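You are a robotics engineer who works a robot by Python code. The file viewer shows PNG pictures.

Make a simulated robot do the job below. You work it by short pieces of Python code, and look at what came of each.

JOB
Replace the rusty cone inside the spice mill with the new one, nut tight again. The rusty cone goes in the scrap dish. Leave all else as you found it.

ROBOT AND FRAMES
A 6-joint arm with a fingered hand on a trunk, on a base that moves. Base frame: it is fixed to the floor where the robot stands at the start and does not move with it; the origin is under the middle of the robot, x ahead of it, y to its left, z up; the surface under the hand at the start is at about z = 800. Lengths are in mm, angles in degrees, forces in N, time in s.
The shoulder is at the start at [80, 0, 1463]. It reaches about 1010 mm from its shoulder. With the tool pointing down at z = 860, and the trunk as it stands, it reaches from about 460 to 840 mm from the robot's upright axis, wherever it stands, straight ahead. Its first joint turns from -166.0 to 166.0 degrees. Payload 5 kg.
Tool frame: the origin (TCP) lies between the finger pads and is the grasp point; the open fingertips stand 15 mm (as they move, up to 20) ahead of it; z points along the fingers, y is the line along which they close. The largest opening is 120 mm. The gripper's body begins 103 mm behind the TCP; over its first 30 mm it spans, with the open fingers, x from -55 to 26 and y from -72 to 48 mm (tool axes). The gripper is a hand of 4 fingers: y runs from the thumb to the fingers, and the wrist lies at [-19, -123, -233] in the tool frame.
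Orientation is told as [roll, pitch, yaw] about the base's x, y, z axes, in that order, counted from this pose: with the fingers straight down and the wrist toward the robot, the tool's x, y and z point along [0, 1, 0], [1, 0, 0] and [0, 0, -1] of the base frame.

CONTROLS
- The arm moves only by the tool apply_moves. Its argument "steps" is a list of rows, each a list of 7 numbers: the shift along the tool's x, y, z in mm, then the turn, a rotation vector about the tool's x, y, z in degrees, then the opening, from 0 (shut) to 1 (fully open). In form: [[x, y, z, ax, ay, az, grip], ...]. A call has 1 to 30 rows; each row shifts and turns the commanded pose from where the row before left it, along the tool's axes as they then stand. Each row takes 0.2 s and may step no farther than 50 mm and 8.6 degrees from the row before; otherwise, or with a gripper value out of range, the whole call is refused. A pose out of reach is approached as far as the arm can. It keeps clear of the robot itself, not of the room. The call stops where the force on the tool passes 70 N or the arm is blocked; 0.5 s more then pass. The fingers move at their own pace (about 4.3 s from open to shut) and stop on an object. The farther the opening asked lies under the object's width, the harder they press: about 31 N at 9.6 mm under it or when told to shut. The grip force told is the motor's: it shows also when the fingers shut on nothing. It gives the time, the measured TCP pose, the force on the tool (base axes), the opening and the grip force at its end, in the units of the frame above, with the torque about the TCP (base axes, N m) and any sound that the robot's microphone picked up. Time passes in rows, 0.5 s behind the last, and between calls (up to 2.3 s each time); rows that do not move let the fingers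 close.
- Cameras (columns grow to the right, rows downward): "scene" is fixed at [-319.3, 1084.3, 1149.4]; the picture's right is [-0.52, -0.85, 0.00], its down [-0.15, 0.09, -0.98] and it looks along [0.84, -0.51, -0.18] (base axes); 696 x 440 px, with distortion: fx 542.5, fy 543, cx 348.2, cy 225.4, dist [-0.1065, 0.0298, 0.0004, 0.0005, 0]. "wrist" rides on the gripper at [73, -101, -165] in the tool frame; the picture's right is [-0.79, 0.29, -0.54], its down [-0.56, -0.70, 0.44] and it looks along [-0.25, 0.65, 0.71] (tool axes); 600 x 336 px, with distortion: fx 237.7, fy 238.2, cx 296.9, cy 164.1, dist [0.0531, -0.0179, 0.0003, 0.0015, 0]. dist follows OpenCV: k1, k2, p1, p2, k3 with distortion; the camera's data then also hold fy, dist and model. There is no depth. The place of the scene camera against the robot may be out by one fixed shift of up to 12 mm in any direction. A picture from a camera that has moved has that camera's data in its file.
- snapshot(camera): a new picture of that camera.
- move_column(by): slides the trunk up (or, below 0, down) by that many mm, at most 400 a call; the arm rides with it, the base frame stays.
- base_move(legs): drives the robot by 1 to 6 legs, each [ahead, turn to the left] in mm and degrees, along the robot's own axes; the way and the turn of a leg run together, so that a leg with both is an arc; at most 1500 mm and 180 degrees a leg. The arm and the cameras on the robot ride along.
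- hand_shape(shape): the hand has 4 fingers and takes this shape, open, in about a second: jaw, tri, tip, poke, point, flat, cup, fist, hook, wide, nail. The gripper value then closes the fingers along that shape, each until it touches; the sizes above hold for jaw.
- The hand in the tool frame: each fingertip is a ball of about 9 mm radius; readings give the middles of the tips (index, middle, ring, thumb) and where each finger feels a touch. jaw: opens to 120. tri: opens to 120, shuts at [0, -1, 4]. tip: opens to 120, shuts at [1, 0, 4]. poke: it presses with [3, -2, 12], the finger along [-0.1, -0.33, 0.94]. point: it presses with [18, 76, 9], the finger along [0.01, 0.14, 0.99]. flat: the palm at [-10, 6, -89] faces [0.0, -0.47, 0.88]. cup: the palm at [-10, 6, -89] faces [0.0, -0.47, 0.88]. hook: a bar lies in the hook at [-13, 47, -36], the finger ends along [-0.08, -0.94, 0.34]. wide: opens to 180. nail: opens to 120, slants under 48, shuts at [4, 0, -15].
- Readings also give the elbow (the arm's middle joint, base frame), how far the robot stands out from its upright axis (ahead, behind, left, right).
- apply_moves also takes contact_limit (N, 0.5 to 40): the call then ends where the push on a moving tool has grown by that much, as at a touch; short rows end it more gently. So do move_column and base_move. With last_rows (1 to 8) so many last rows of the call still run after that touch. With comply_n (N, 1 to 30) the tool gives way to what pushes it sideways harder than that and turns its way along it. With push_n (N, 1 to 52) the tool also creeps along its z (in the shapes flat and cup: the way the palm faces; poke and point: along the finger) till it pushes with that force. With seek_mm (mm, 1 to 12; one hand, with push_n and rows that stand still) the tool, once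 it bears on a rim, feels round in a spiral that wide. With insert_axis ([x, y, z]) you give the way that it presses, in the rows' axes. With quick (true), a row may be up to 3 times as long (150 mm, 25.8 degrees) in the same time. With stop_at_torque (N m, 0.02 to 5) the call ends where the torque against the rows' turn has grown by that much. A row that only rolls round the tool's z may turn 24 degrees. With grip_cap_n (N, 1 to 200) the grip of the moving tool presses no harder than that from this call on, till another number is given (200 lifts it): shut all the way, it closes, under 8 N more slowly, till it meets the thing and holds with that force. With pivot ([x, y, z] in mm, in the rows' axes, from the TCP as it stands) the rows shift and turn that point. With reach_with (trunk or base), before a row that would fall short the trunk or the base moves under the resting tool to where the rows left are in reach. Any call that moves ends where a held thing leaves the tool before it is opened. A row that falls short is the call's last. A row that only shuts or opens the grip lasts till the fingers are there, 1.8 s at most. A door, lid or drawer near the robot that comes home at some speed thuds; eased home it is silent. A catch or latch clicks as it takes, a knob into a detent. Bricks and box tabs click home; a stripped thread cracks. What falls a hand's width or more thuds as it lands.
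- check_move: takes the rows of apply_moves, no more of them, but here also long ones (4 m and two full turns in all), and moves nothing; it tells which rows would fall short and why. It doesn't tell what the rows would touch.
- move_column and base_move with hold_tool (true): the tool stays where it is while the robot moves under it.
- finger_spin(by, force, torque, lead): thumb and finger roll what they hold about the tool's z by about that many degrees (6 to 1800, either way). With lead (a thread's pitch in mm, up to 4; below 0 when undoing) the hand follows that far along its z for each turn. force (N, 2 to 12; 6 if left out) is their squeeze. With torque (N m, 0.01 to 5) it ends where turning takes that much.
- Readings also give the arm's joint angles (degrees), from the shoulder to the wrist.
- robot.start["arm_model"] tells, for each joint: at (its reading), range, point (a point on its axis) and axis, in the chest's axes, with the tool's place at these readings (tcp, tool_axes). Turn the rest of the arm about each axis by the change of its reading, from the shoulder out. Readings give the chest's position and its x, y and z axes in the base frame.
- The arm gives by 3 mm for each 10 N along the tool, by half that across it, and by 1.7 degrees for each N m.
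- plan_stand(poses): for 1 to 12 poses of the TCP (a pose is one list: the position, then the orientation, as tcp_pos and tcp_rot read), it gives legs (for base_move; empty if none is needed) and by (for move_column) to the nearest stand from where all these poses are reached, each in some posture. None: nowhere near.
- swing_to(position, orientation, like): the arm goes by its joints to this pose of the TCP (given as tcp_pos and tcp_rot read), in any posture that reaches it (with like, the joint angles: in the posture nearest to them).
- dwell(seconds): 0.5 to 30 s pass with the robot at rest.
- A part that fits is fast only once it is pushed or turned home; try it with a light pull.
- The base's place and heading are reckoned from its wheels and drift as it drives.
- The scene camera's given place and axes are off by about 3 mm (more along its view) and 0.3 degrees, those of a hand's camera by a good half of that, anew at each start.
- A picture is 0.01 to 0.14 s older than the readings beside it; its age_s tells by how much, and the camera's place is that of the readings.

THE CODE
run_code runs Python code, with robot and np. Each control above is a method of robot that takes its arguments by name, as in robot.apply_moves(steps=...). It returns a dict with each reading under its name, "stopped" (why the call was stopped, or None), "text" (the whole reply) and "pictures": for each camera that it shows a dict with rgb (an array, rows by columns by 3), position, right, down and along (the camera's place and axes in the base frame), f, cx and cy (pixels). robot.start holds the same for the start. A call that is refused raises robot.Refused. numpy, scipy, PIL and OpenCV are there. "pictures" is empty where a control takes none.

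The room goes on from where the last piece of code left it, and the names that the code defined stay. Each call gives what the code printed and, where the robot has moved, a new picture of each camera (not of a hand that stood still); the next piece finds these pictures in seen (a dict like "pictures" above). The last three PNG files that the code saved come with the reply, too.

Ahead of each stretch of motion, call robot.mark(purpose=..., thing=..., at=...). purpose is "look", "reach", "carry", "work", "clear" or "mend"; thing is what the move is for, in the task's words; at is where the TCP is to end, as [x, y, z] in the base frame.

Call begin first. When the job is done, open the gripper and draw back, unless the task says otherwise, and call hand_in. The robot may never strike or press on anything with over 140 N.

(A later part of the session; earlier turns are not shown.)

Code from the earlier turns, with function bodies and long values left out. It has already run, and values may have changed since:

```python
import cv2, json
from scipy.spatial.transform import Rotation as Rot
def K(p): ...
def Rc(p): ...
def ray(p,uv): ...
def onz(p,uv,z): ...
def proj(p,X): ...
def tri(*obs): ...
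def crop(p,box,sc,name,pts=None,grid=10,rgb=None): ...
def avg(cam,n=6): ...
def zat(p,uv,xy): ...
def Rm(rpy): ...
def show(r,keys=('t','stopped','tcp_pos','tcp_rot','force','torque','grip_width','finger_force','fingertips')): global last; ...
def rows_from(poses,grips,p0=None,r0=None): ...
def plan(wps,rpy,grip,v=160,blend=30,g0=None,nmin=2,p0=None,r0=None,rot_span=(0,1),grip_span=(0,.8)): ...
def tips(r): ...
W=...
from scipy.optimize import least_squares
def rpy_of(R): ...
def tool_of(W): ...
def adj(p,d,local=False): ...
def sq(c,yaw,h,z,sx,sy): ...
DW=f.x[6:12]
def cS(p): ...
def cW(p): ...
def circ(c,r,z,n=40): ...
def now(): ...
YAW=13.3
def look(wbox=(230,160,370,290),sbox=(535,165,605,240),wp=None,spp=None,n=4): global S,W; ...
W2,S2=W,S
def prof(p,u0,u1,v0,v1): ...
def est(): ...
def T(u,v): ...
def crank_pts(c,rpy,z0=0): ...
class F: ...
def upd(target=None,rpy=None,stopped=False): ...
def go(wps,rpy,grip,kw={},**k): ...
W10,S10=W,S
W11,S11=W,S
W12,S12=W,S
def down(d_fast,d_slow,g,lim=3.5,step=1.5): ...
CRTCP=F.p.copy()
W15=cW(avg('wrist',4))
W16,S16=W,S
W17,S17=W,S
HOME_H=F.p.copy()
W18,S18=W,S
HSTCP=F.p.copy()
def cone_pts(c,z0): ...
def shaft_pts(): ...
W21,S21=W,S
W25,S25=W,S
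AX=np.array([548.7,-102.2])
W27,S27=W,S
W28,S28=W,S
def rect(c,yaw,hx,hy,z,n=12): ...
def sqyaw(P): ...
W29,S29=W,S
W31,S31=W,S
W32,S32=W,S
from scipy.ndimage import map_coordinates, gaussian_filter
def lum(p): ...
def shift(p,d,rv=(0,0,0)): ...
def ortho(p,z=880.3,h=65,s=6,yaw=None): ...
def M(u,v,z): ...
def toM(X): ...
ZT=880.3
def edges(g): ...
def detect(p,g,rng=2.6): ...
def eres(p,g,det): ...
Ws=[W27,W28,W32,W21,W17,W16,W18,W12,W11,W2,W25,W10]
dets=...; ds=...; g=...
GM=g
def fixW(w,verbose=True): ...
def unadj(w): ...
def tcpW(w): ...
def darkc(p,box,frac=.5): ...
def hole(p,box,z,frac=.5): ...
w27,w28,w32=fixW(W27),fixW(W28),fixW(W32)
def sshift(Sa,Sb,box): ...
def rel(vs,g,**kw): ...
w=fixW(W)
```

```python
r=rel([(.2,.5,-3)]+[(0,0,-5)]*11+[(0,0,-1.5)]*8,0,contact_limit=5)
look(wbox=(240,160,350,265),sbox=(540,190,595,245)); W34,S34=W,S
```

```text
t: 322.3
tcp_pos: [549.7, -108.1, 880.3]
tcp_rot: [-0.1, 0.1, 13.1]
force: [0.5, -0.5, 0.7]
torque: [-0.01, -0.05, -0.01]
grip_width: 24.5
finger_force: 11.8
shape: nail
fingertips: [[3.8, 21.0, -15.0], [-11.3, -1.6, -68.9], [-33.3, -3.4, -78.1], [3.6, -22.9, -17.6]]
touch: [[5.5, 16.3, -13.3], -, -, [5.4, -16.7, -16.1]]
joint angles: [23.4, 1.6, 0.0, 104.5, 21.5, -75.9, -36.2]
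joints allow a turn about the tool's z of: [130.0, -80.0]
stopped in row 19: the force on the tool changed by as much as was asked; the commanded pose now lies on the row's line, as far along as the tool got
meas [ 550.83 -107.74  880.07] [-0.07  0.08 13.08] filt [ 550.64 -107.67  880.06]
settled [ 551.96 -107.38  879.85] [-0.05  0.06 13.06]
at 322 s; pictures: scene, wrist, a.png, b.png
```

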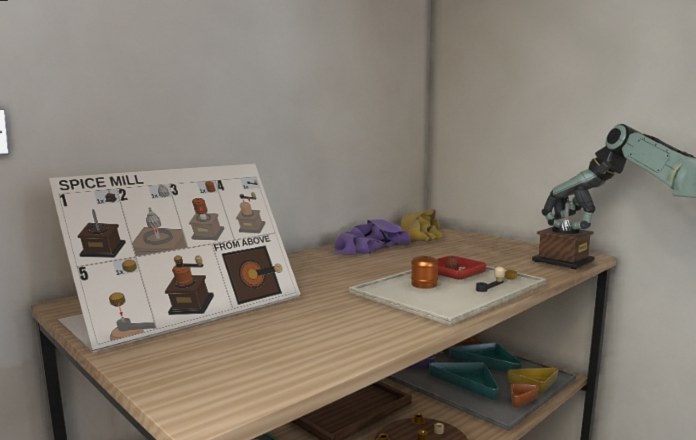

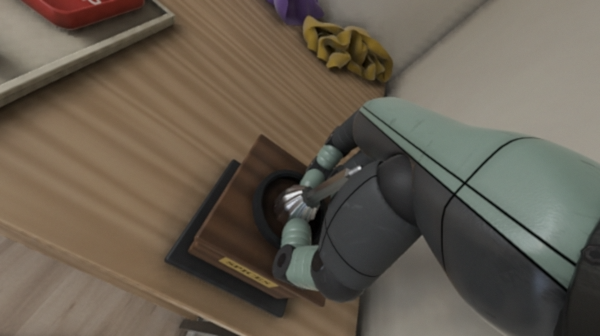

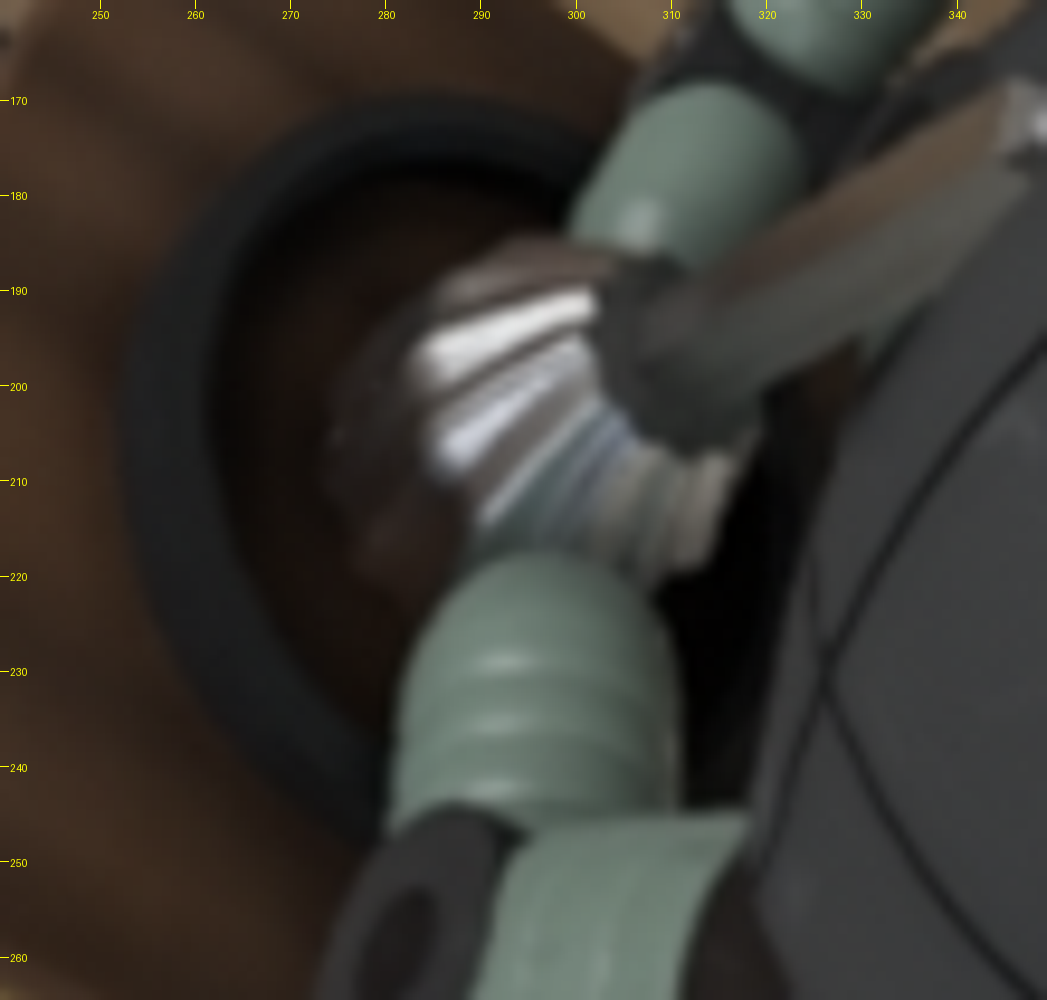

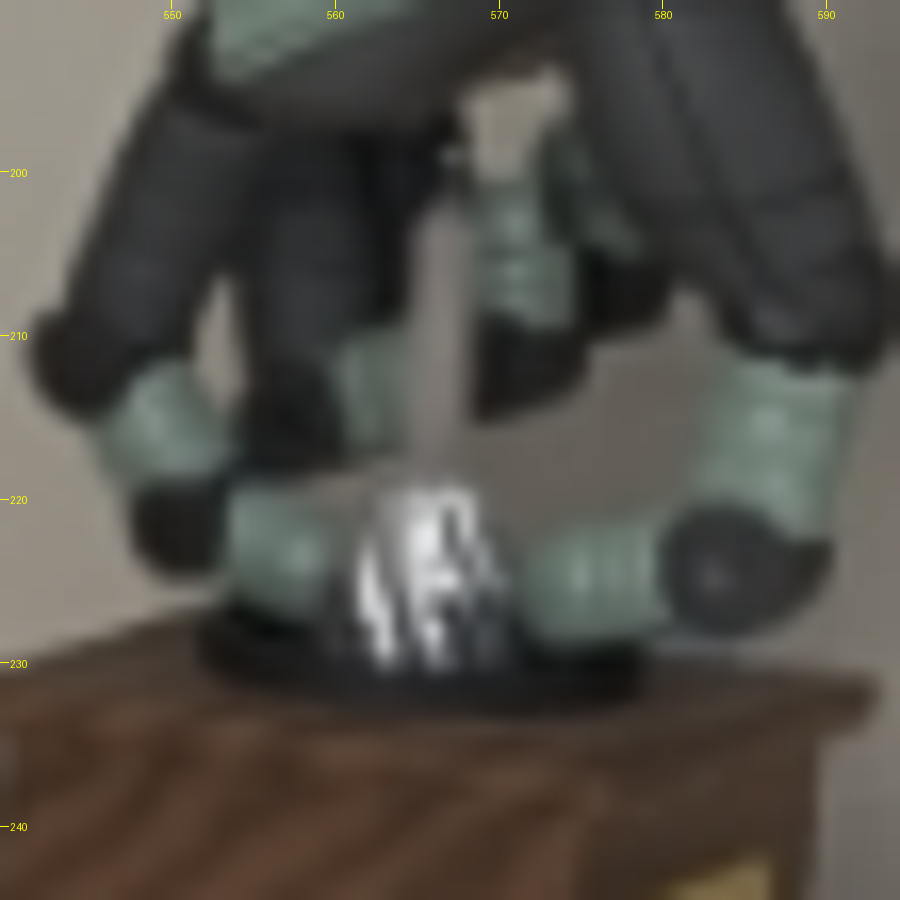

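```python
robot.mark(purpose='clear',thing='new cone',at=[550.6,-107.7,980])
r=rel([(0,0,.7),(0,0,.7),(0,0,.6),(0,0,0)],.33)
robot.mark(purpose='reach',thing='housing over the cone',at=[*map(float,HSTCP)])
r=go([(*F.p[:2],1015),(*HSTCP[:2],1000),(*HSTCP[:2],895)],[0,0,YAW],.36,v=230,blend=50,g0=.33,grip_span=(.3,1))
show(robot.hand_shape(shape='tri'))
look(wbox=(200,165,350,295),sbox=(545,190,590,240),spp=cone_pts(AX,880)[60:]); W35,S35=W,S
crop(S21,(545,190,590,240),18,'c.png',pts=proj(S21,cone_pts(AX,880)[60:]))
```

```text
t: 324.3
tcp_pos: [550.3, -107.8, 882.1]
tcp_rot: [-0.1, 0.2, 13.1]
force: [-0.4, -0.5, 0.2]
torque: [-0.01, -0.03, 0.03]
grip_width: 39.3
finger_force: 0.1
shape: nail
fingertips: [[2.9, 28.9, -15.5], [-11.8, -4.3, -56.8], [-33.5, -8.2, -66.3], [3.4, -27.8, -17.4]]
touch: [[7.1, 31.1, -6.4], -, -, -]
joint angles: [23.4, 1.6, 0.0, 104.8, 21.4, -76.3, -36.0]
joints allow a turn about the tool's z of: [130.0, -80.0]
meas [ 550.16 -108.2   881.91] [-0.08  0.23 13.14] filt [ 550.42 -107.91  881.97]
t: 329.0
tcp_pos: [560.9, 353.7, 896.8]
tcp_rot: [0.0, 0.2, 13.4]
force: [0.5, -0.6, -0.6]
torque: [0.02, -0.01, 0.01]
grip_width: 42.5
finger_force: 0.1
shape: nail
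fingertips: [[3.3, 30.0, -14.2], [-11.8, -4.3, -56.8], [-33.5, -8.2, -66.3], [2.8, -32.1, -16.4]]
joint angles: [-39.9, 14.7, 0.0, 90.3, -16.4, -71.9, 26.8]
joints allow a turn about the tool's z of: [100.0, -130.0]
meas [561.42 354.01 895.92] [-0.04  0.2  13.45] filt [562.44 353.85 895.44]
t: 329.9
tcp_pos: [560.9, 353.7, 897.2]
tcp_rot: [0.0, 0.1, 13.4]
force: [0.6, -0.8, 0.5]
torque: [0.0, 0.0, 0.0]
grip_width: 110.0
finger_force: 0.1
shape: tri
fingertips: [[9.7, 62.7, 6.2], [-11.4, 63.0, 4.9], [-33.5, -8.2, -66.3], [1.5, -68.2, 2.6]]
joint angles: [-39.9, 14.7, 0.0, 90.4, -16.4, -71.9, 26.8]
settled [561.9  354.31 895.41] [-0.05  0.14 13.49]
at 335 s; pictures: scene, wrist, a.png, b.png, c.png
```

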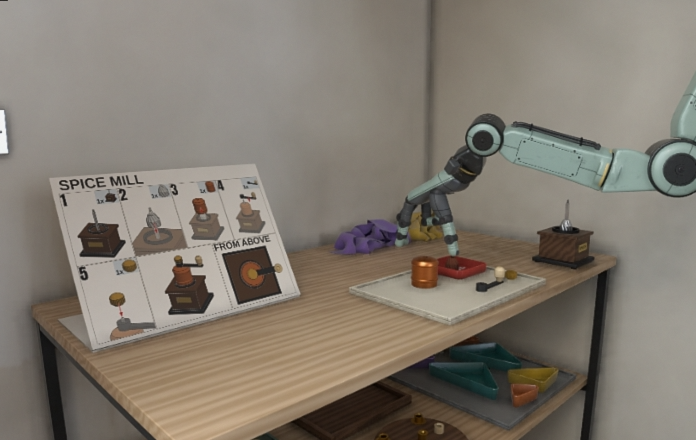

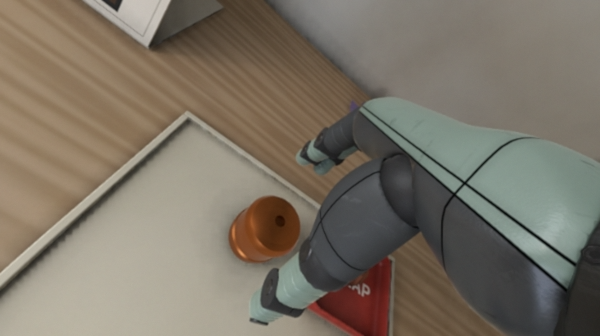

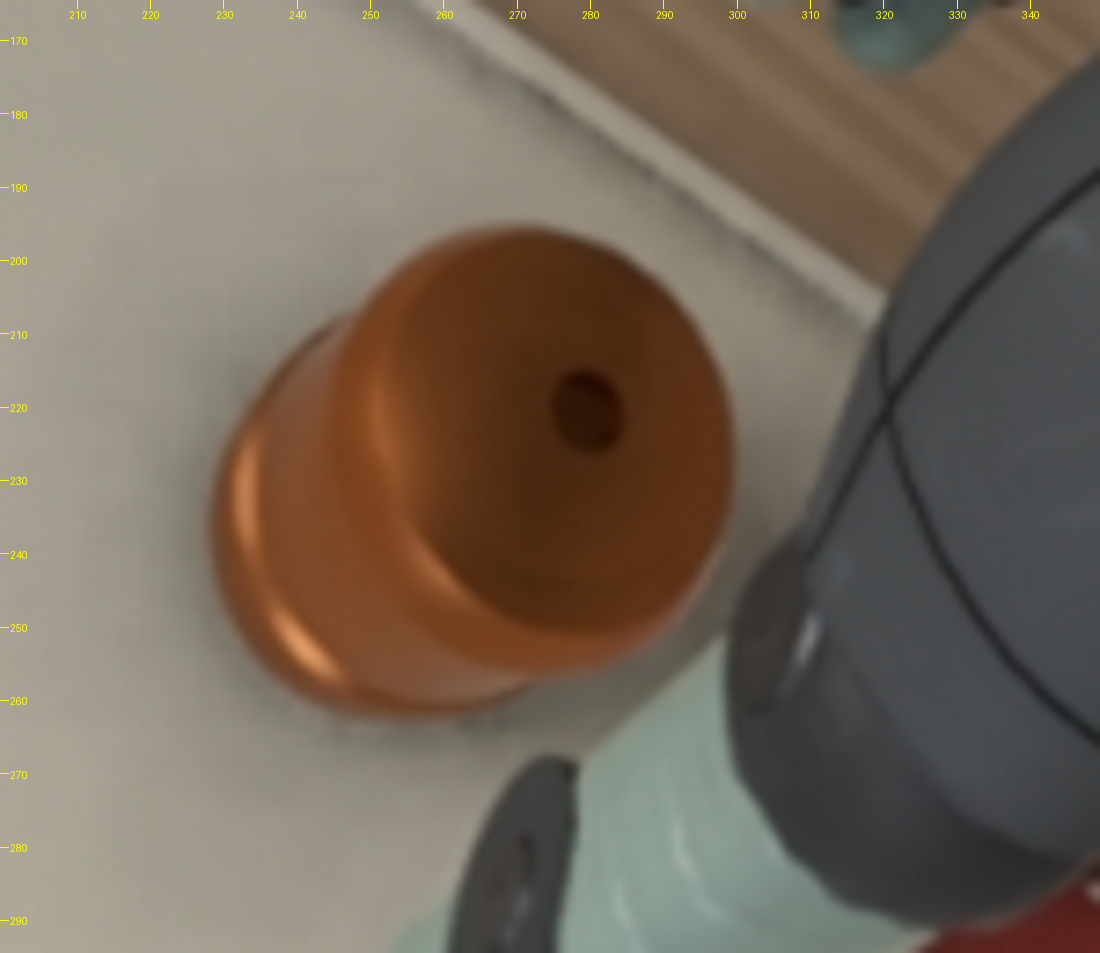

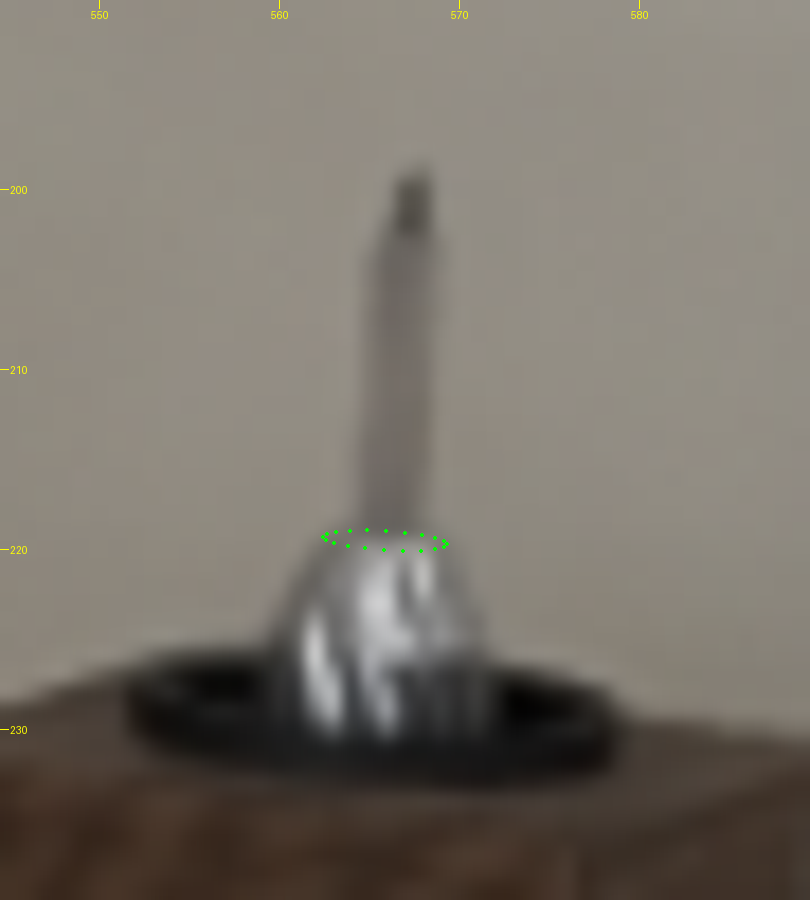

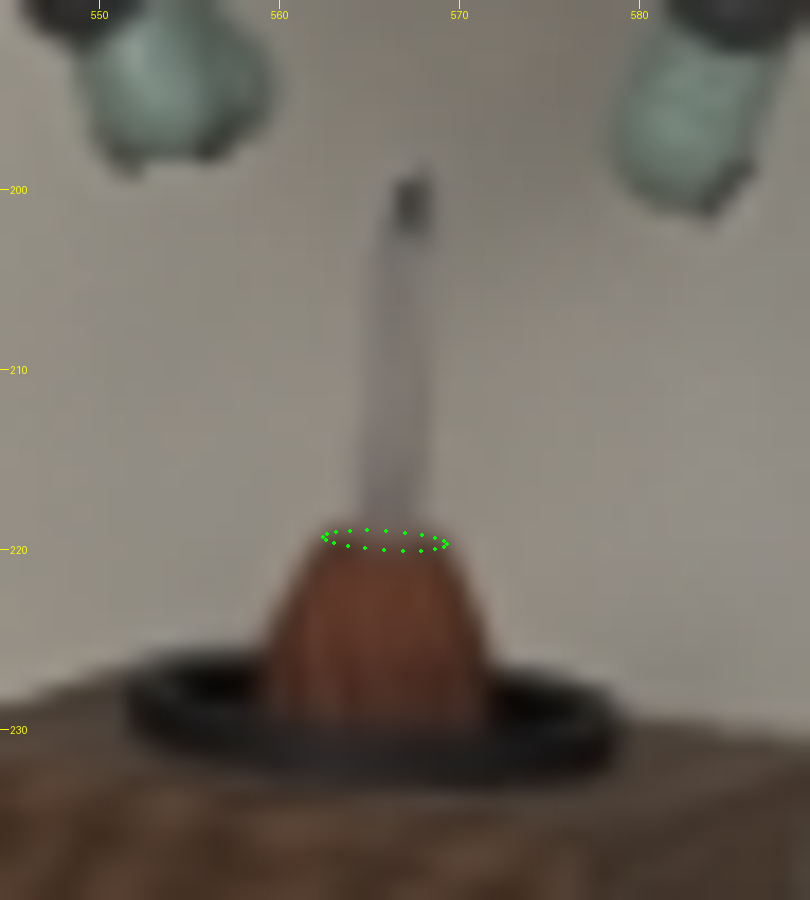

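```python
print(onz(W35,(279.7,220.6),870.5),HSTCP)
r=go([HSTCP],[0,0,YAW],.62,v=60)
r=show(robot.apply_moves(steps=[[0,0,0,0,0,0,0]]*4,grip_cap_n=12)); upd(F.p,F.r); HG=F.p.copy()
robot.mark(purpose='carry',thing='housing over the cone',at=[*map(float,HOME_H)])
r=go([(*F.p[:2],1020),(*HOME_H[:2],1045),(*HOME_H[:2],1010)],[0,0,13.2],0,v=220,blend=100)
look(wbox=(200,165,350,295),sbox=(535,165,605,245)); W36,S36=W,S
def rhole(p,box,z,frac=.5):
    c=darkc(p,box,frac); X=np.array([onz(p,u,z)[:2] for u in c[::3]]); return least_squares(lambda x:np.linalg.norm(X-x[:2],axis=1)-x[2],[*X.mean(0),5]).x,c.mean(0)
for Wx in (W18,W36):
    w=fixW(Wx); print(tcpW(w),rhole(w,(299,195,316,213),tcpW(w)[0][2]+21.3))
print(tcpW(fixW(W17)))
```

```text
[562.58 354.16 870.5 ] [563.26 353.72 849.15]
t: 339.0
tcp_pos: [563.2, 354.4, 850.0]
tcp_rot: [0.0, 0.1, 13.4]
force: [0.2, -0.4, -0.9]
torque: [-0.02, 0.02, -0.03]
grip_width: 73.1
finger_force: 0.0
shape: tri
fingertips: [[10.6, 46.2, 4.8], [-11.0, 47.1, 4.3], [-33.8, -7.8, -64.7], [-0.4, -46.3, 2.6]]
joint angles: [-39.8, 14.2, 0.0, 83.1, -17.2, -64.4, 29.2]
joints allow a turn about the tool's z of: [90.0, -120.0]
meas [563.04 354.62 848.97] [-0.02  0.05 13.44] filt [563.16 354.12 849.07]
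t: 341.5
tcp_pos: [563.3, 354.5, 850.1]
tcp_rot: [-0.2, 0.0, 13.6]
force: [0.0, -0.5, -0.5]
mean force: [0.08, -0.03, 0.18]
torque: [-0.01, -0.06, 0.01]
grip_width: 47.9
finger_force: 11.6
shape: tri
fingertips: [[11.1, 32.7, 5.0], [-10.8, 32.2, 3.9], [-32.7, -6.8, -76.4], [0.1, -34.8, 3.4]]
touch: [[10.3, 26.0, 5.2], [-8.7, 26.6, 4.5], -, [2.1, -28.1, 2.6]]
joint angles: [-39.9, 14.1, 0.0, 83.2, -17.3, -64.4, 29.2]
joints allow a turn about the tool's z of: [90.0, -120.0]
meas [563.18 354.7  849.11] [-0.12 -0.05 13.55] filt [563.17 354.38 849.09]
t: 346.2
tcp_pos: [547.4, -102.7, 1008.1]
tcp_rot: [0.2, 0.0, 13.1]
force: [0.0, 0.6, -2.6]
torque: [0.04, 0.01, 0.0]
grip_width: 47.8
finger_force: 12.2
shape: tri
fingertips: [[11.1, 32.7, 5.0], [-10.8, 32.2, 3.9], [-33.0, -5.2, -78.3], [0.1, -34.8, 3.4]]
touch: [[9.7, 26.2, 4.6], [-7.9, 25.9, 3.8], -, [2.2, -27.7, 3.0]]
joint angles: [23.2, 7.4, 0.0, 120.4, 21.1, -96.0, -27.9]
joints allow a turn about the tool's z of: [90.0, -50.0]
meas [ 548.04 -103.09 1007.91] [ 0.18 -0.12 13.04] filt [ 548.47 -102.86 1009.08]
settled [ 548.69 -103.49 1007.72] [ 0.16 -0.23 12.98]
(array([ 547.81, -102.05, 1015.87]), array([ 0.27, -0.11, 13.11])) (array([ 548.38, -101.16,    4.89]), array([307.71, 204.33]))
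(array([ 547.92, -103.06, 1008.08]), array([ 0.27, -0.24, 13.02])) (array([ 547.88, -102.53,    5.06]), array([307.38, 204.72]))
(array([ 548.71, -102.31,  920.84]), array([ 0.17, -0.04, 13.21]))
at 346 s; pictures: scene, wrist, a.png, b.png
```

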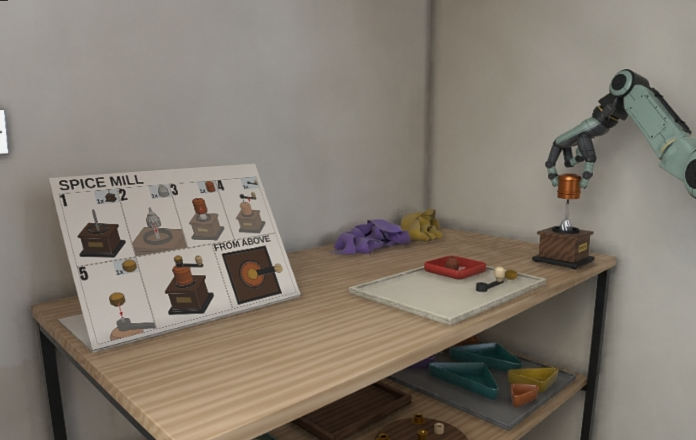

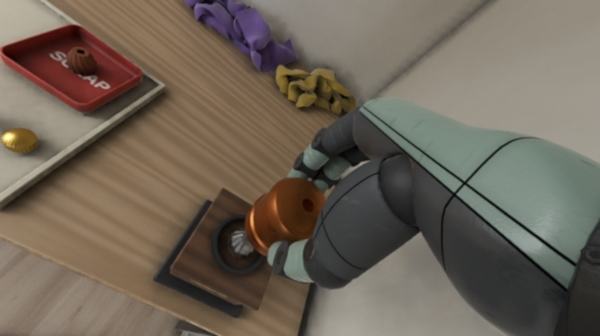

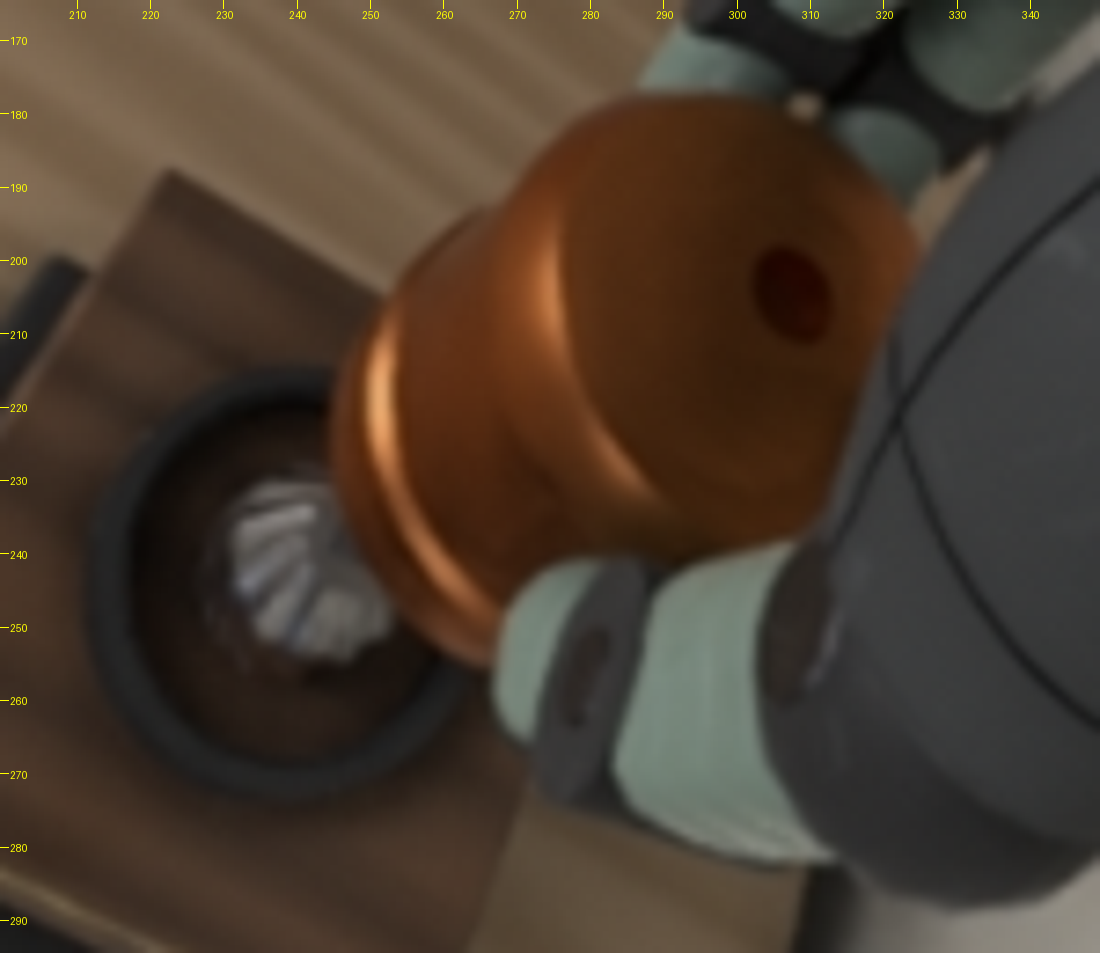

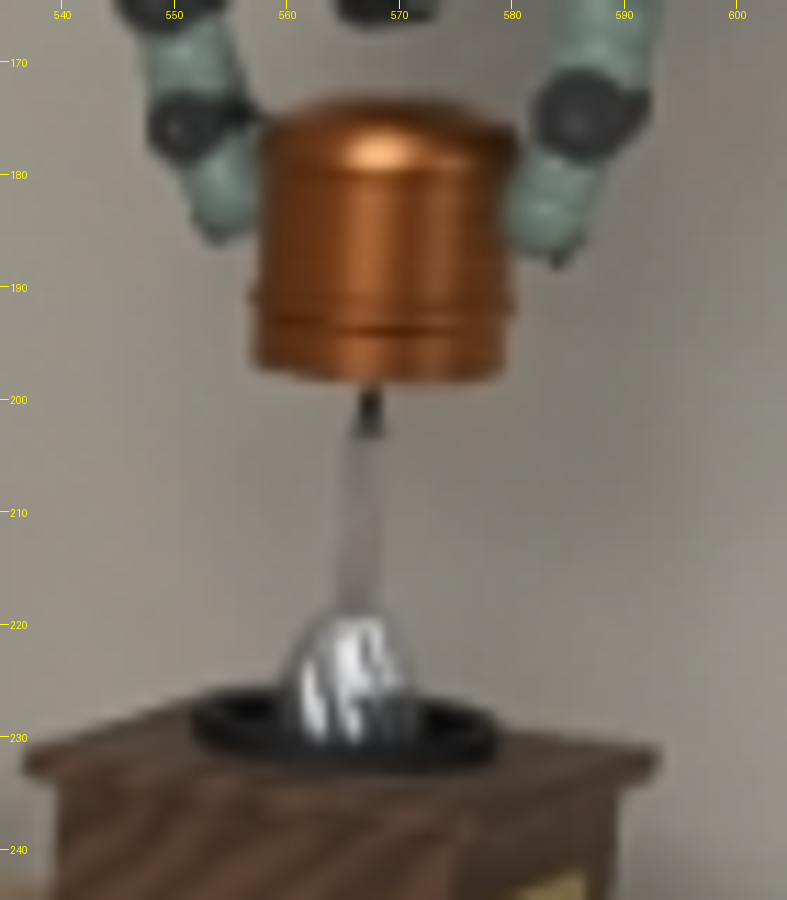

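```python
r=rel([(.5,.3,-3),(.4,.2,-5)]+[(0,0,-5)]*8+[(0,0,-3)],0,contact_limit=4)
look(wbox=(200,165,350,295),sbox=(535,165,605,245)); W37,S37=W,S
w=fixW(W); print(tcpW(w),rhole(w,(299,195,316,213),tcpW(w)[0][2]+21.3))
```

```text
t: 348.8
tcp_pos: [549.2, -103.5, 958.2]
tcp_rot: [0.1, 0.0, 13.1]
force: [1.1, 0.7, -2.2]
torque: [0.01, 0.01, 0.02]
grip_width: 47.8
finger_force: 12.3
shape: tri
fingertips: [[11.1, 32.7, 5.0], [-10.8, 32.2, 3.9], [-33.0, -5.2, -78.3], [0.1, -34.8, 3.4]]
touch: [[9.4, 26.4, 5.0], [-7.8, 26.7, 3.6], -, [2.3, -28.2, 2.7]]
joint angles: [23.2, 4.0, 0.0, 115.1, 21.0, -87.8, -31.1]
joints allow a turn about the tool's z of: [100.0, -60.0]
meas [ 548.62 -103.67  957.34] [ 0.15 -0.06 13.09] filt [ 549.04 -102.94  957.75]
settled [ 548.04 -103.85  956.47] [ 0.19 -0.12 13.08]
(array([ 548.23, -103.18,  956.93]), array([ 0.21, -0.14, 13.09])) (array([ 548.22, -102.71,    5.09]), array([307.46, 204.76]))
at 349 s; pictures: scene, wrist, a.png, b.png
```

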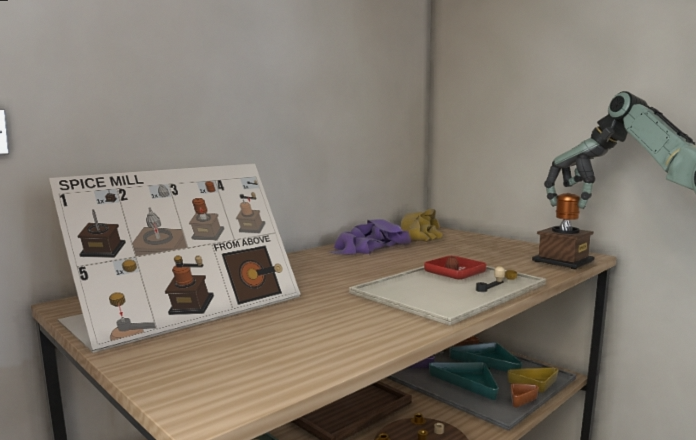

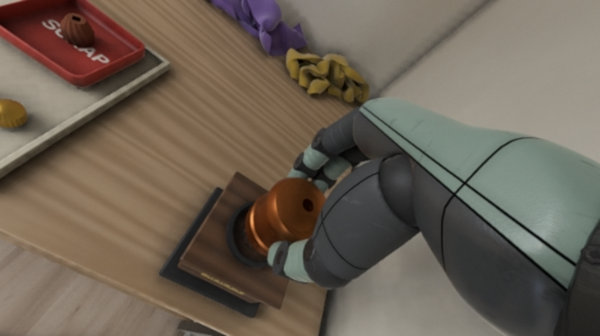

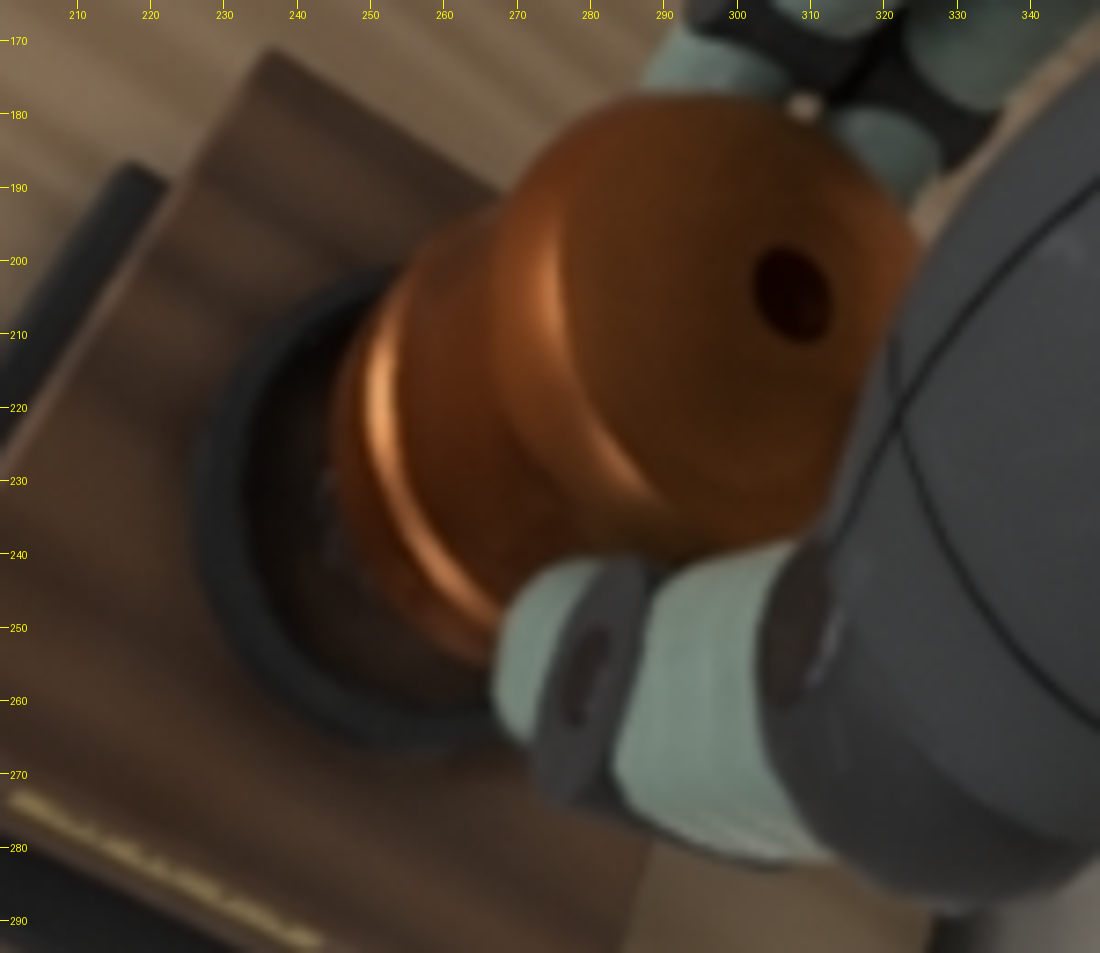

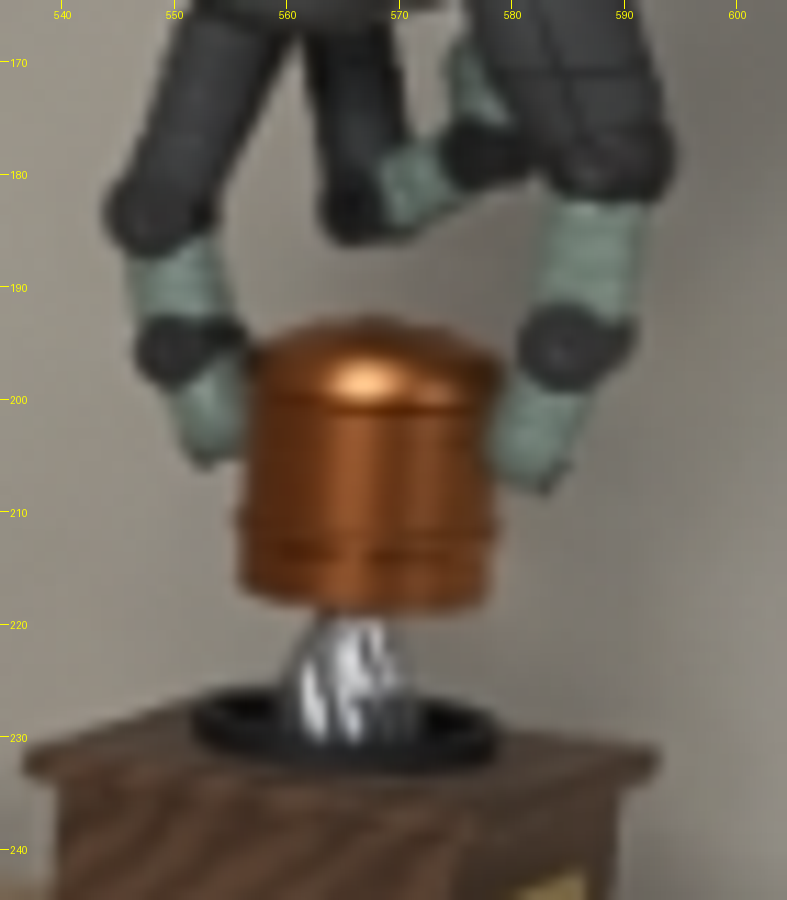

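```python
r=rel([(.6,.4,-1),(.3,.3,-1.5)]+[(0,0,-2)]*15+[(0,0,-1.5)]*6,0,contact_limit=5)
look(wbox=(200,165,350,295),sbox=(535,175,605,250)); W38,S38=W,S
w=fixW(W); print(tcpW(w))
```

```text
t: 353.8
tcp_pos: [549.8, -102.9, 922.4]
tcp_rot: [0.1, 0.0, 13.1]
force: [0.4, -0.1, -0.5]
torque: [0.0, 0.04, 0.03]
grip_width: 47.4
finger_force: 11.4
shape: tri
fingertips: [[11.1, 32.7, 5.0], [-10.8, 32.2, 3.9], [-33.0, -5.2, -78.3], [0.9, -34.9, 4.2]]
touch: [[9.4, 25.3, 4.7], [-8.2, 24.7, 4.0], -, [2.2, -27.9, 3.6]]
joint angles: [22.9, 2.5, 0.0, 110.5, 21.1, -82.1, -33.1]
joints allow a turn about the tool's z of: [110.0, -70.0]
stopped in row 22: the force on the tool changed by as much as was asked; the commanded pose now lies on the row's line, as far along as the tool got
meas [ 549.41 -102.2   921.57] [ 0.13 -0.1  13.06] filt [ 549.66 -102.22  921.55]
settled [ 549.01 -101.5   920.74] [ 0.17 -0.2  13.02]
(array([ 549.65, -102.4 ,  921.55]), array([ 0.17, -0.18, 13.07]))
at 354 s; pictures: scene, wrist, a.png, b.png
```

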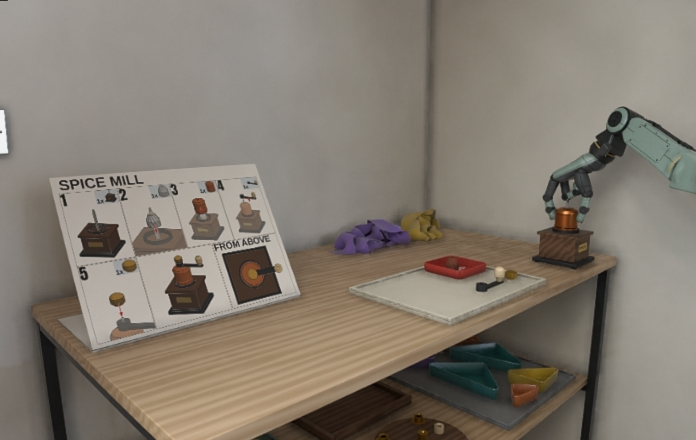

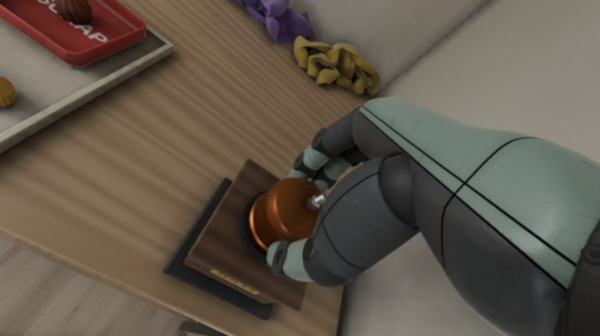

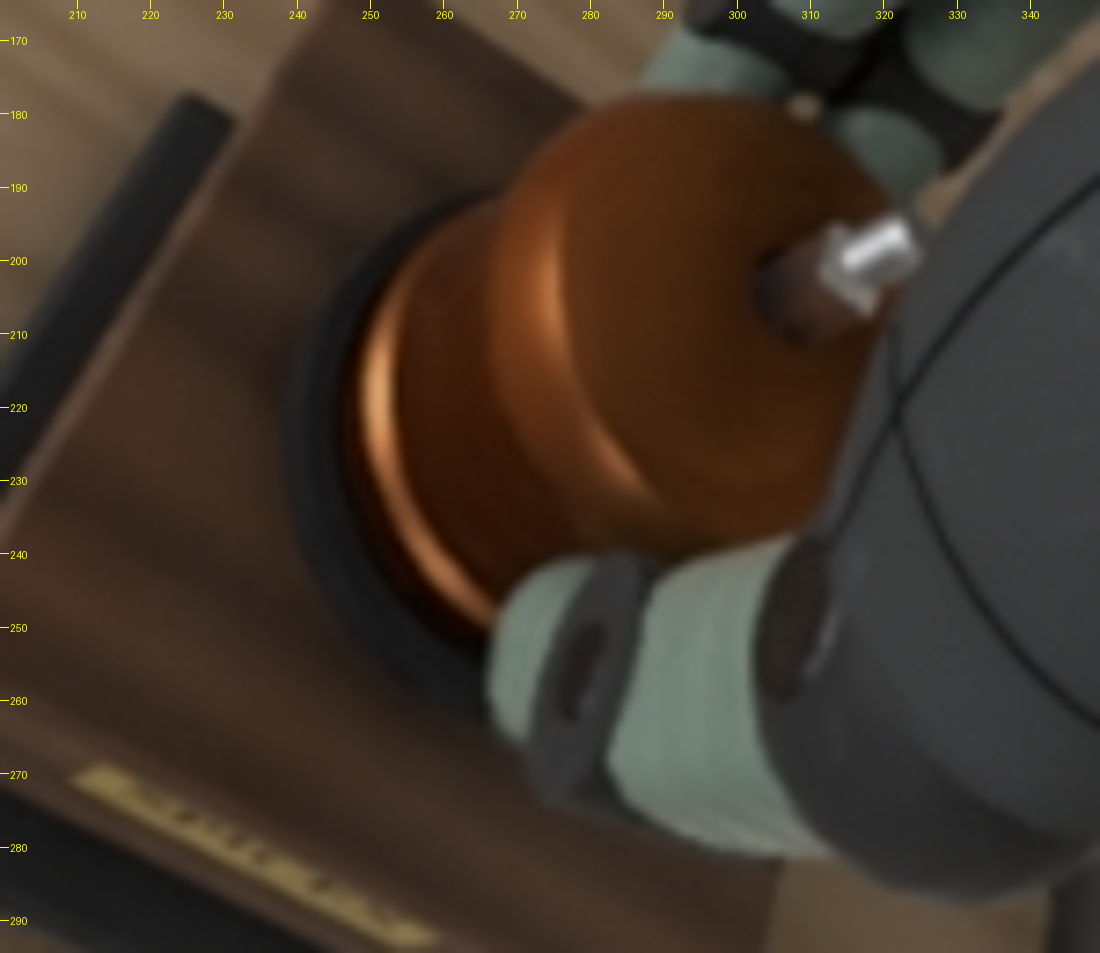

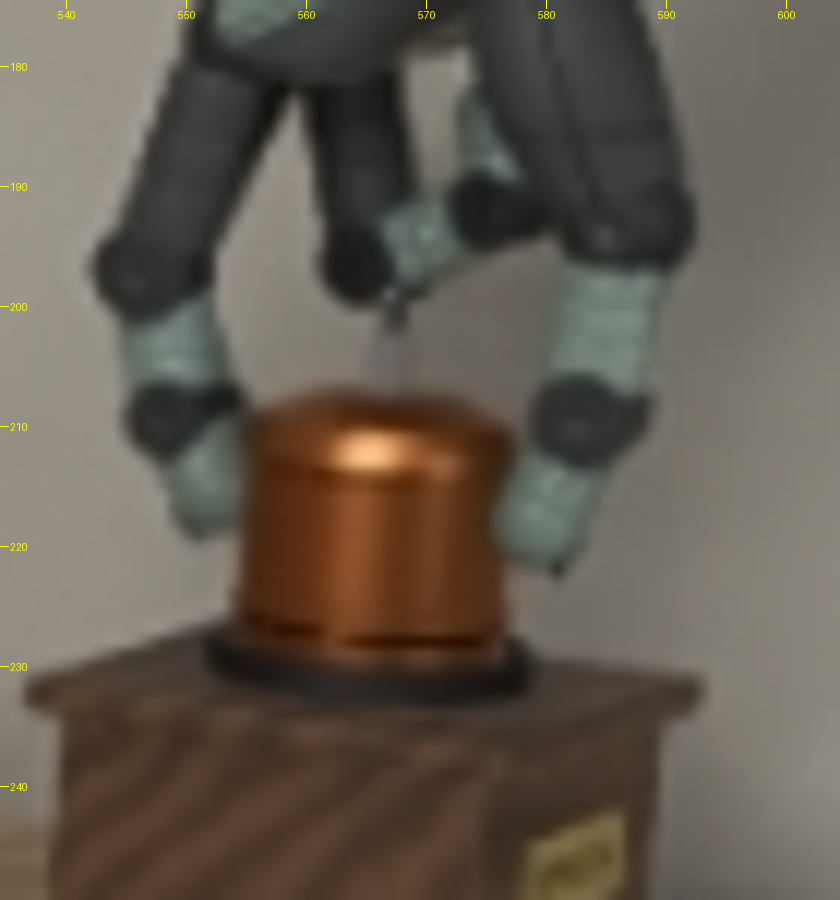

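```python
print(hole(W15,(284,204,298,220),823.0,.6), CRTCP)
print(hole(W29,(33,140,68,166),823.0,.6))
def crank_pts(c,rpy):
    R=Rot.from_euler('xyz',rpy,degrees=True).as_matrix()
    P=[circ((0,0),11.5,0,24),circ((0,0),11.5,14.5,24),circ((0,-70),11,17,24),circ((0,-70),11,29,24),circ((0,-70),5,33,12)]
    for x in(-7.5,7.5):
        for z in(0,4): P.append([[x,y,z] for y in np.linspace(-12,-78,14)])
    P.append([[a*3.75,b*3.75,14.5] for a in(-1,1) for b in(-1,1)])
    return np.vstack(P)@R.T+np.array(c)
h=hole(W29,(33,140,68,166),823.0,.6)
P=crank_pts([*h[:2],808.5],[0,0,h[2]])
crop(W29,(0,120,160,330),5,'a.png',pts=proj(W29,P))
crop(W15,(250,170,390,290),7,'b.png',pts=proj(W15,P))
crop(S38,(470,260,520,300),20,'c.png',pts=proj(S38,P))
```

```text
[466.66 277.32  15.32   6.73] [468.73 276.25 822.77]
[470.75 278.99  13.67   7.1 ]
at 354 s; pictures: a.png, b.png, c.png
```

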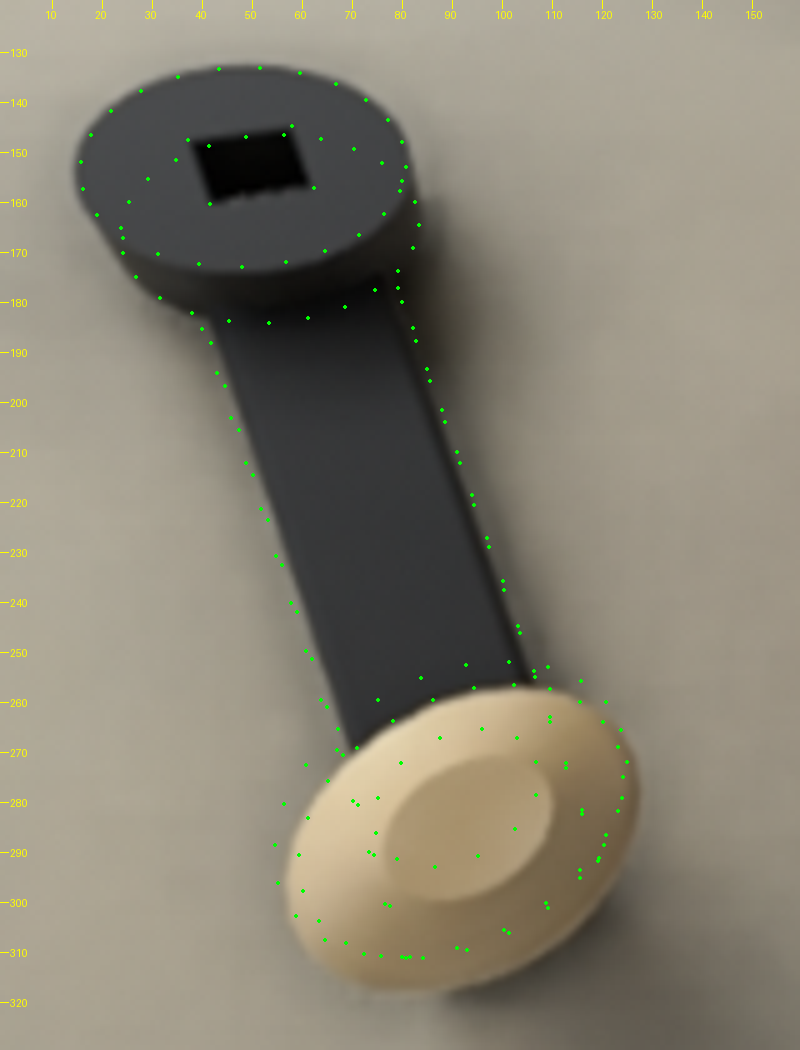

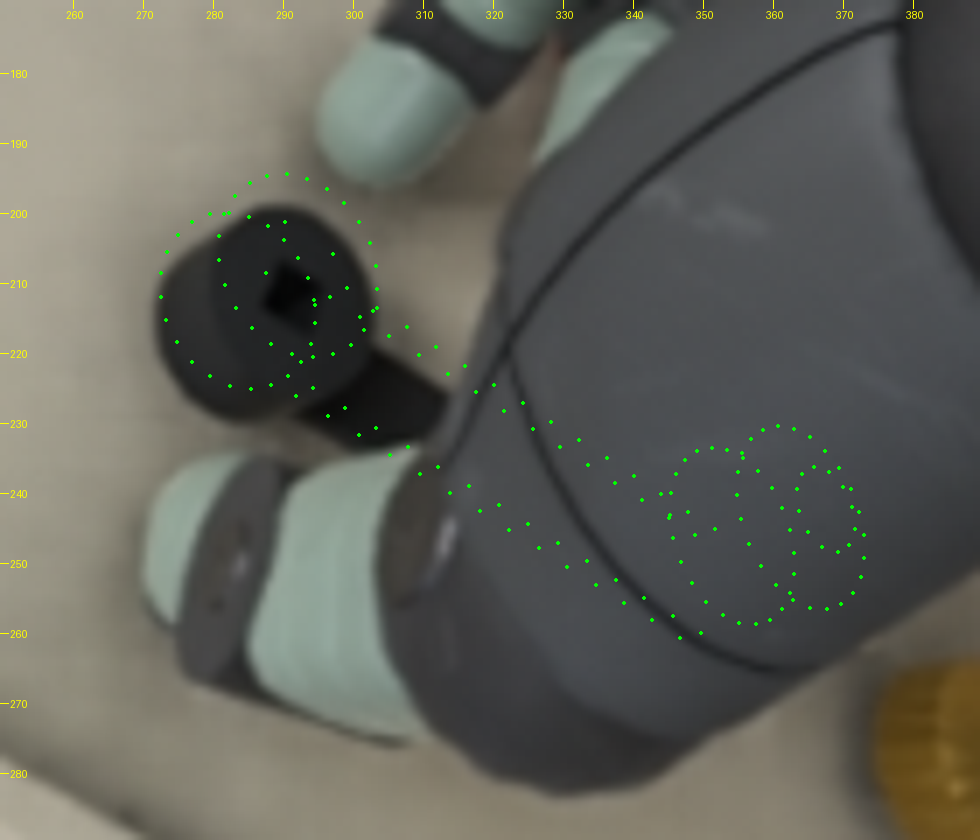

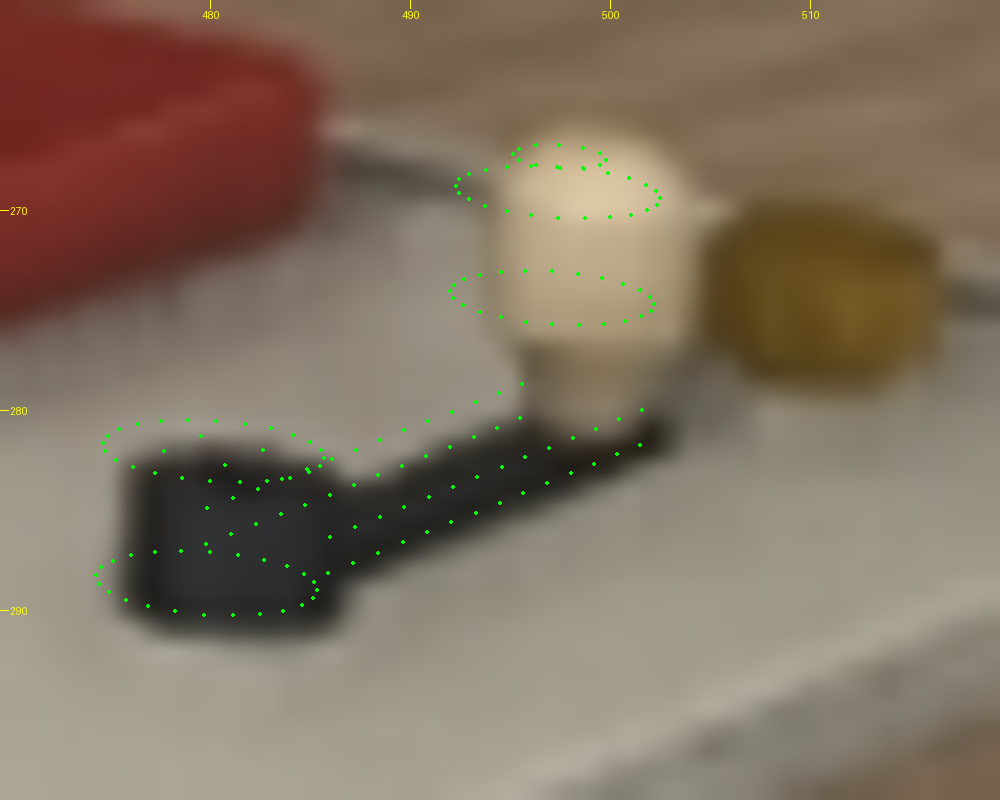

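```python
robot.mark(purpose='clear',thing='housing over the cone',at=[549.6,-102.2,1000])
r=show(robot.apply_moves(steps=[[0,0,0,0,0,0,.6]]))
HB=np.array([468.2,277.2]); yk=13.6
G=np.array([*HB,0])+Rm([0,0,yk])@[-3.9,.6,0]
robot.mark(purpose='reach',thing='crank',at=[*map(float,G[:2]),804])
r=go([(*F.p[:2],1035),(*G[:2],1000),(*G[:2],860)],[0,0,yk],.6,v=230,blend=50)
show(robot.hand_shape(shape='nail'))
r=go([(*G[:2],830)],[0,0,yk],.3,v=25)
look(wbox=(240,160,390,290),sbox=(545,190,590,240),wp=crank_pts([*HB,806.7],[0,0,yk])); W39,S39=W,S
print(hole(W,(280,206,294,222),821.2,.6))
crop(S16,(545,190,590,240),18,'c.png')
```

```text
t: 355.3
tcp_pos: [550.3, -102.5, 921.8]
tcp_rot: [0.1, 0.0, 13.1]
force: [-0.6, -0.4, 0.2]
mean force: [-0.03, -0.32, 0.07]
torque: [0.0, 0.01, -0.03]
grip_width: 72.3
finger_force: 0.0
shape: tri
fingertips: [[12.5, 43.6, 4.5], [-11.5, 44.7, 4.2], [-34.0, -7.1, -65.8], [-0.4, -45.9, 4.5]]
joint angles: [23.0, 2.4, 0.0, 110.4, 21.1, -82.0, -33.1]
joints allow a turn about the tool's z of: [110.0, -70.0]
t: 359.8
tcp_pos: [469.1, 273.6, 859.7]
tcp_rot: [-0.1, 0.3, 13.5]
force: [0.0, 0.0, 0.5]
torque: [0.0, 0.0, 0.0]
grip_width: 72.9
finger_force: 0.2
shape: tri
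fingertips: [[12.5, 43.6, 4.5], [-11.5, 44.7, 4.2], [-34.0, -7.1, -65.8], [-0.4, -45.9, 4.5]]
joint angles: [-39.5, -3.0, 0.0, 106.0, -16.3, -70.0, 27.2]
joints allow a turn about the tool's z of: [80.0, -140.0]
meas [469.39 274.33 859.67] [-0.03  0.33 13.46] filt [469.56 273.91 859.81]
t: 360.7
tcp_pos: [469.0, 273.7, 860.0]
tcp_rot: [-0.1, 0.3, 13.5]
force: [0.5, 0.7, 0.7]
torque: [0.0, 0.01, 0.0]
grip_width: 107.7
finger_force: 0.1
shape: nail
fingertips: [[-0.4, 67.7, 3.2], [-11.1, -4.1, -50.8], [-34.0, -7.1, -65.8], [-0.1, -69.5, 2.2]]
joint angles: [-39.5, -3.0, 0.0, 106.1, -16.3, -70.0, 27.2]
t: 363.4
tcp_pos: [469.3, 273.9, 831.7]
tcp_rot: [0.0, -0.2, 13.8]
force: [0.1, 0.8, 0.7]
torque: [-0.04, 0.0, -0.02]
grip_width: 37.5
finger_force: 0.1
shape: nail
fingertips: [[2.3, 26.1, -15.0], [-12.1, -3.8, -55.6], [-34.0, -7.1, -65.8], [3.3, -29.8, -16.0]]
joint angles: [-39.5, -3.6, 0.0, 101.7, -16.9, -64.7, 28.4]
joints allow a turn about the tool's z of: [100.0, -170.0]
meas [469.75 273.99 830.67] [-0.   -0.25 13.75] filt [469.72 273.75 830.32]
settled [470.19 274.09 829.65] [-0.01 -0.3  13.71]
[469.24 277.78  16.65   6.79]
at 363 s; pictures: scene, wrist, a.png, b.png, c.png
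```

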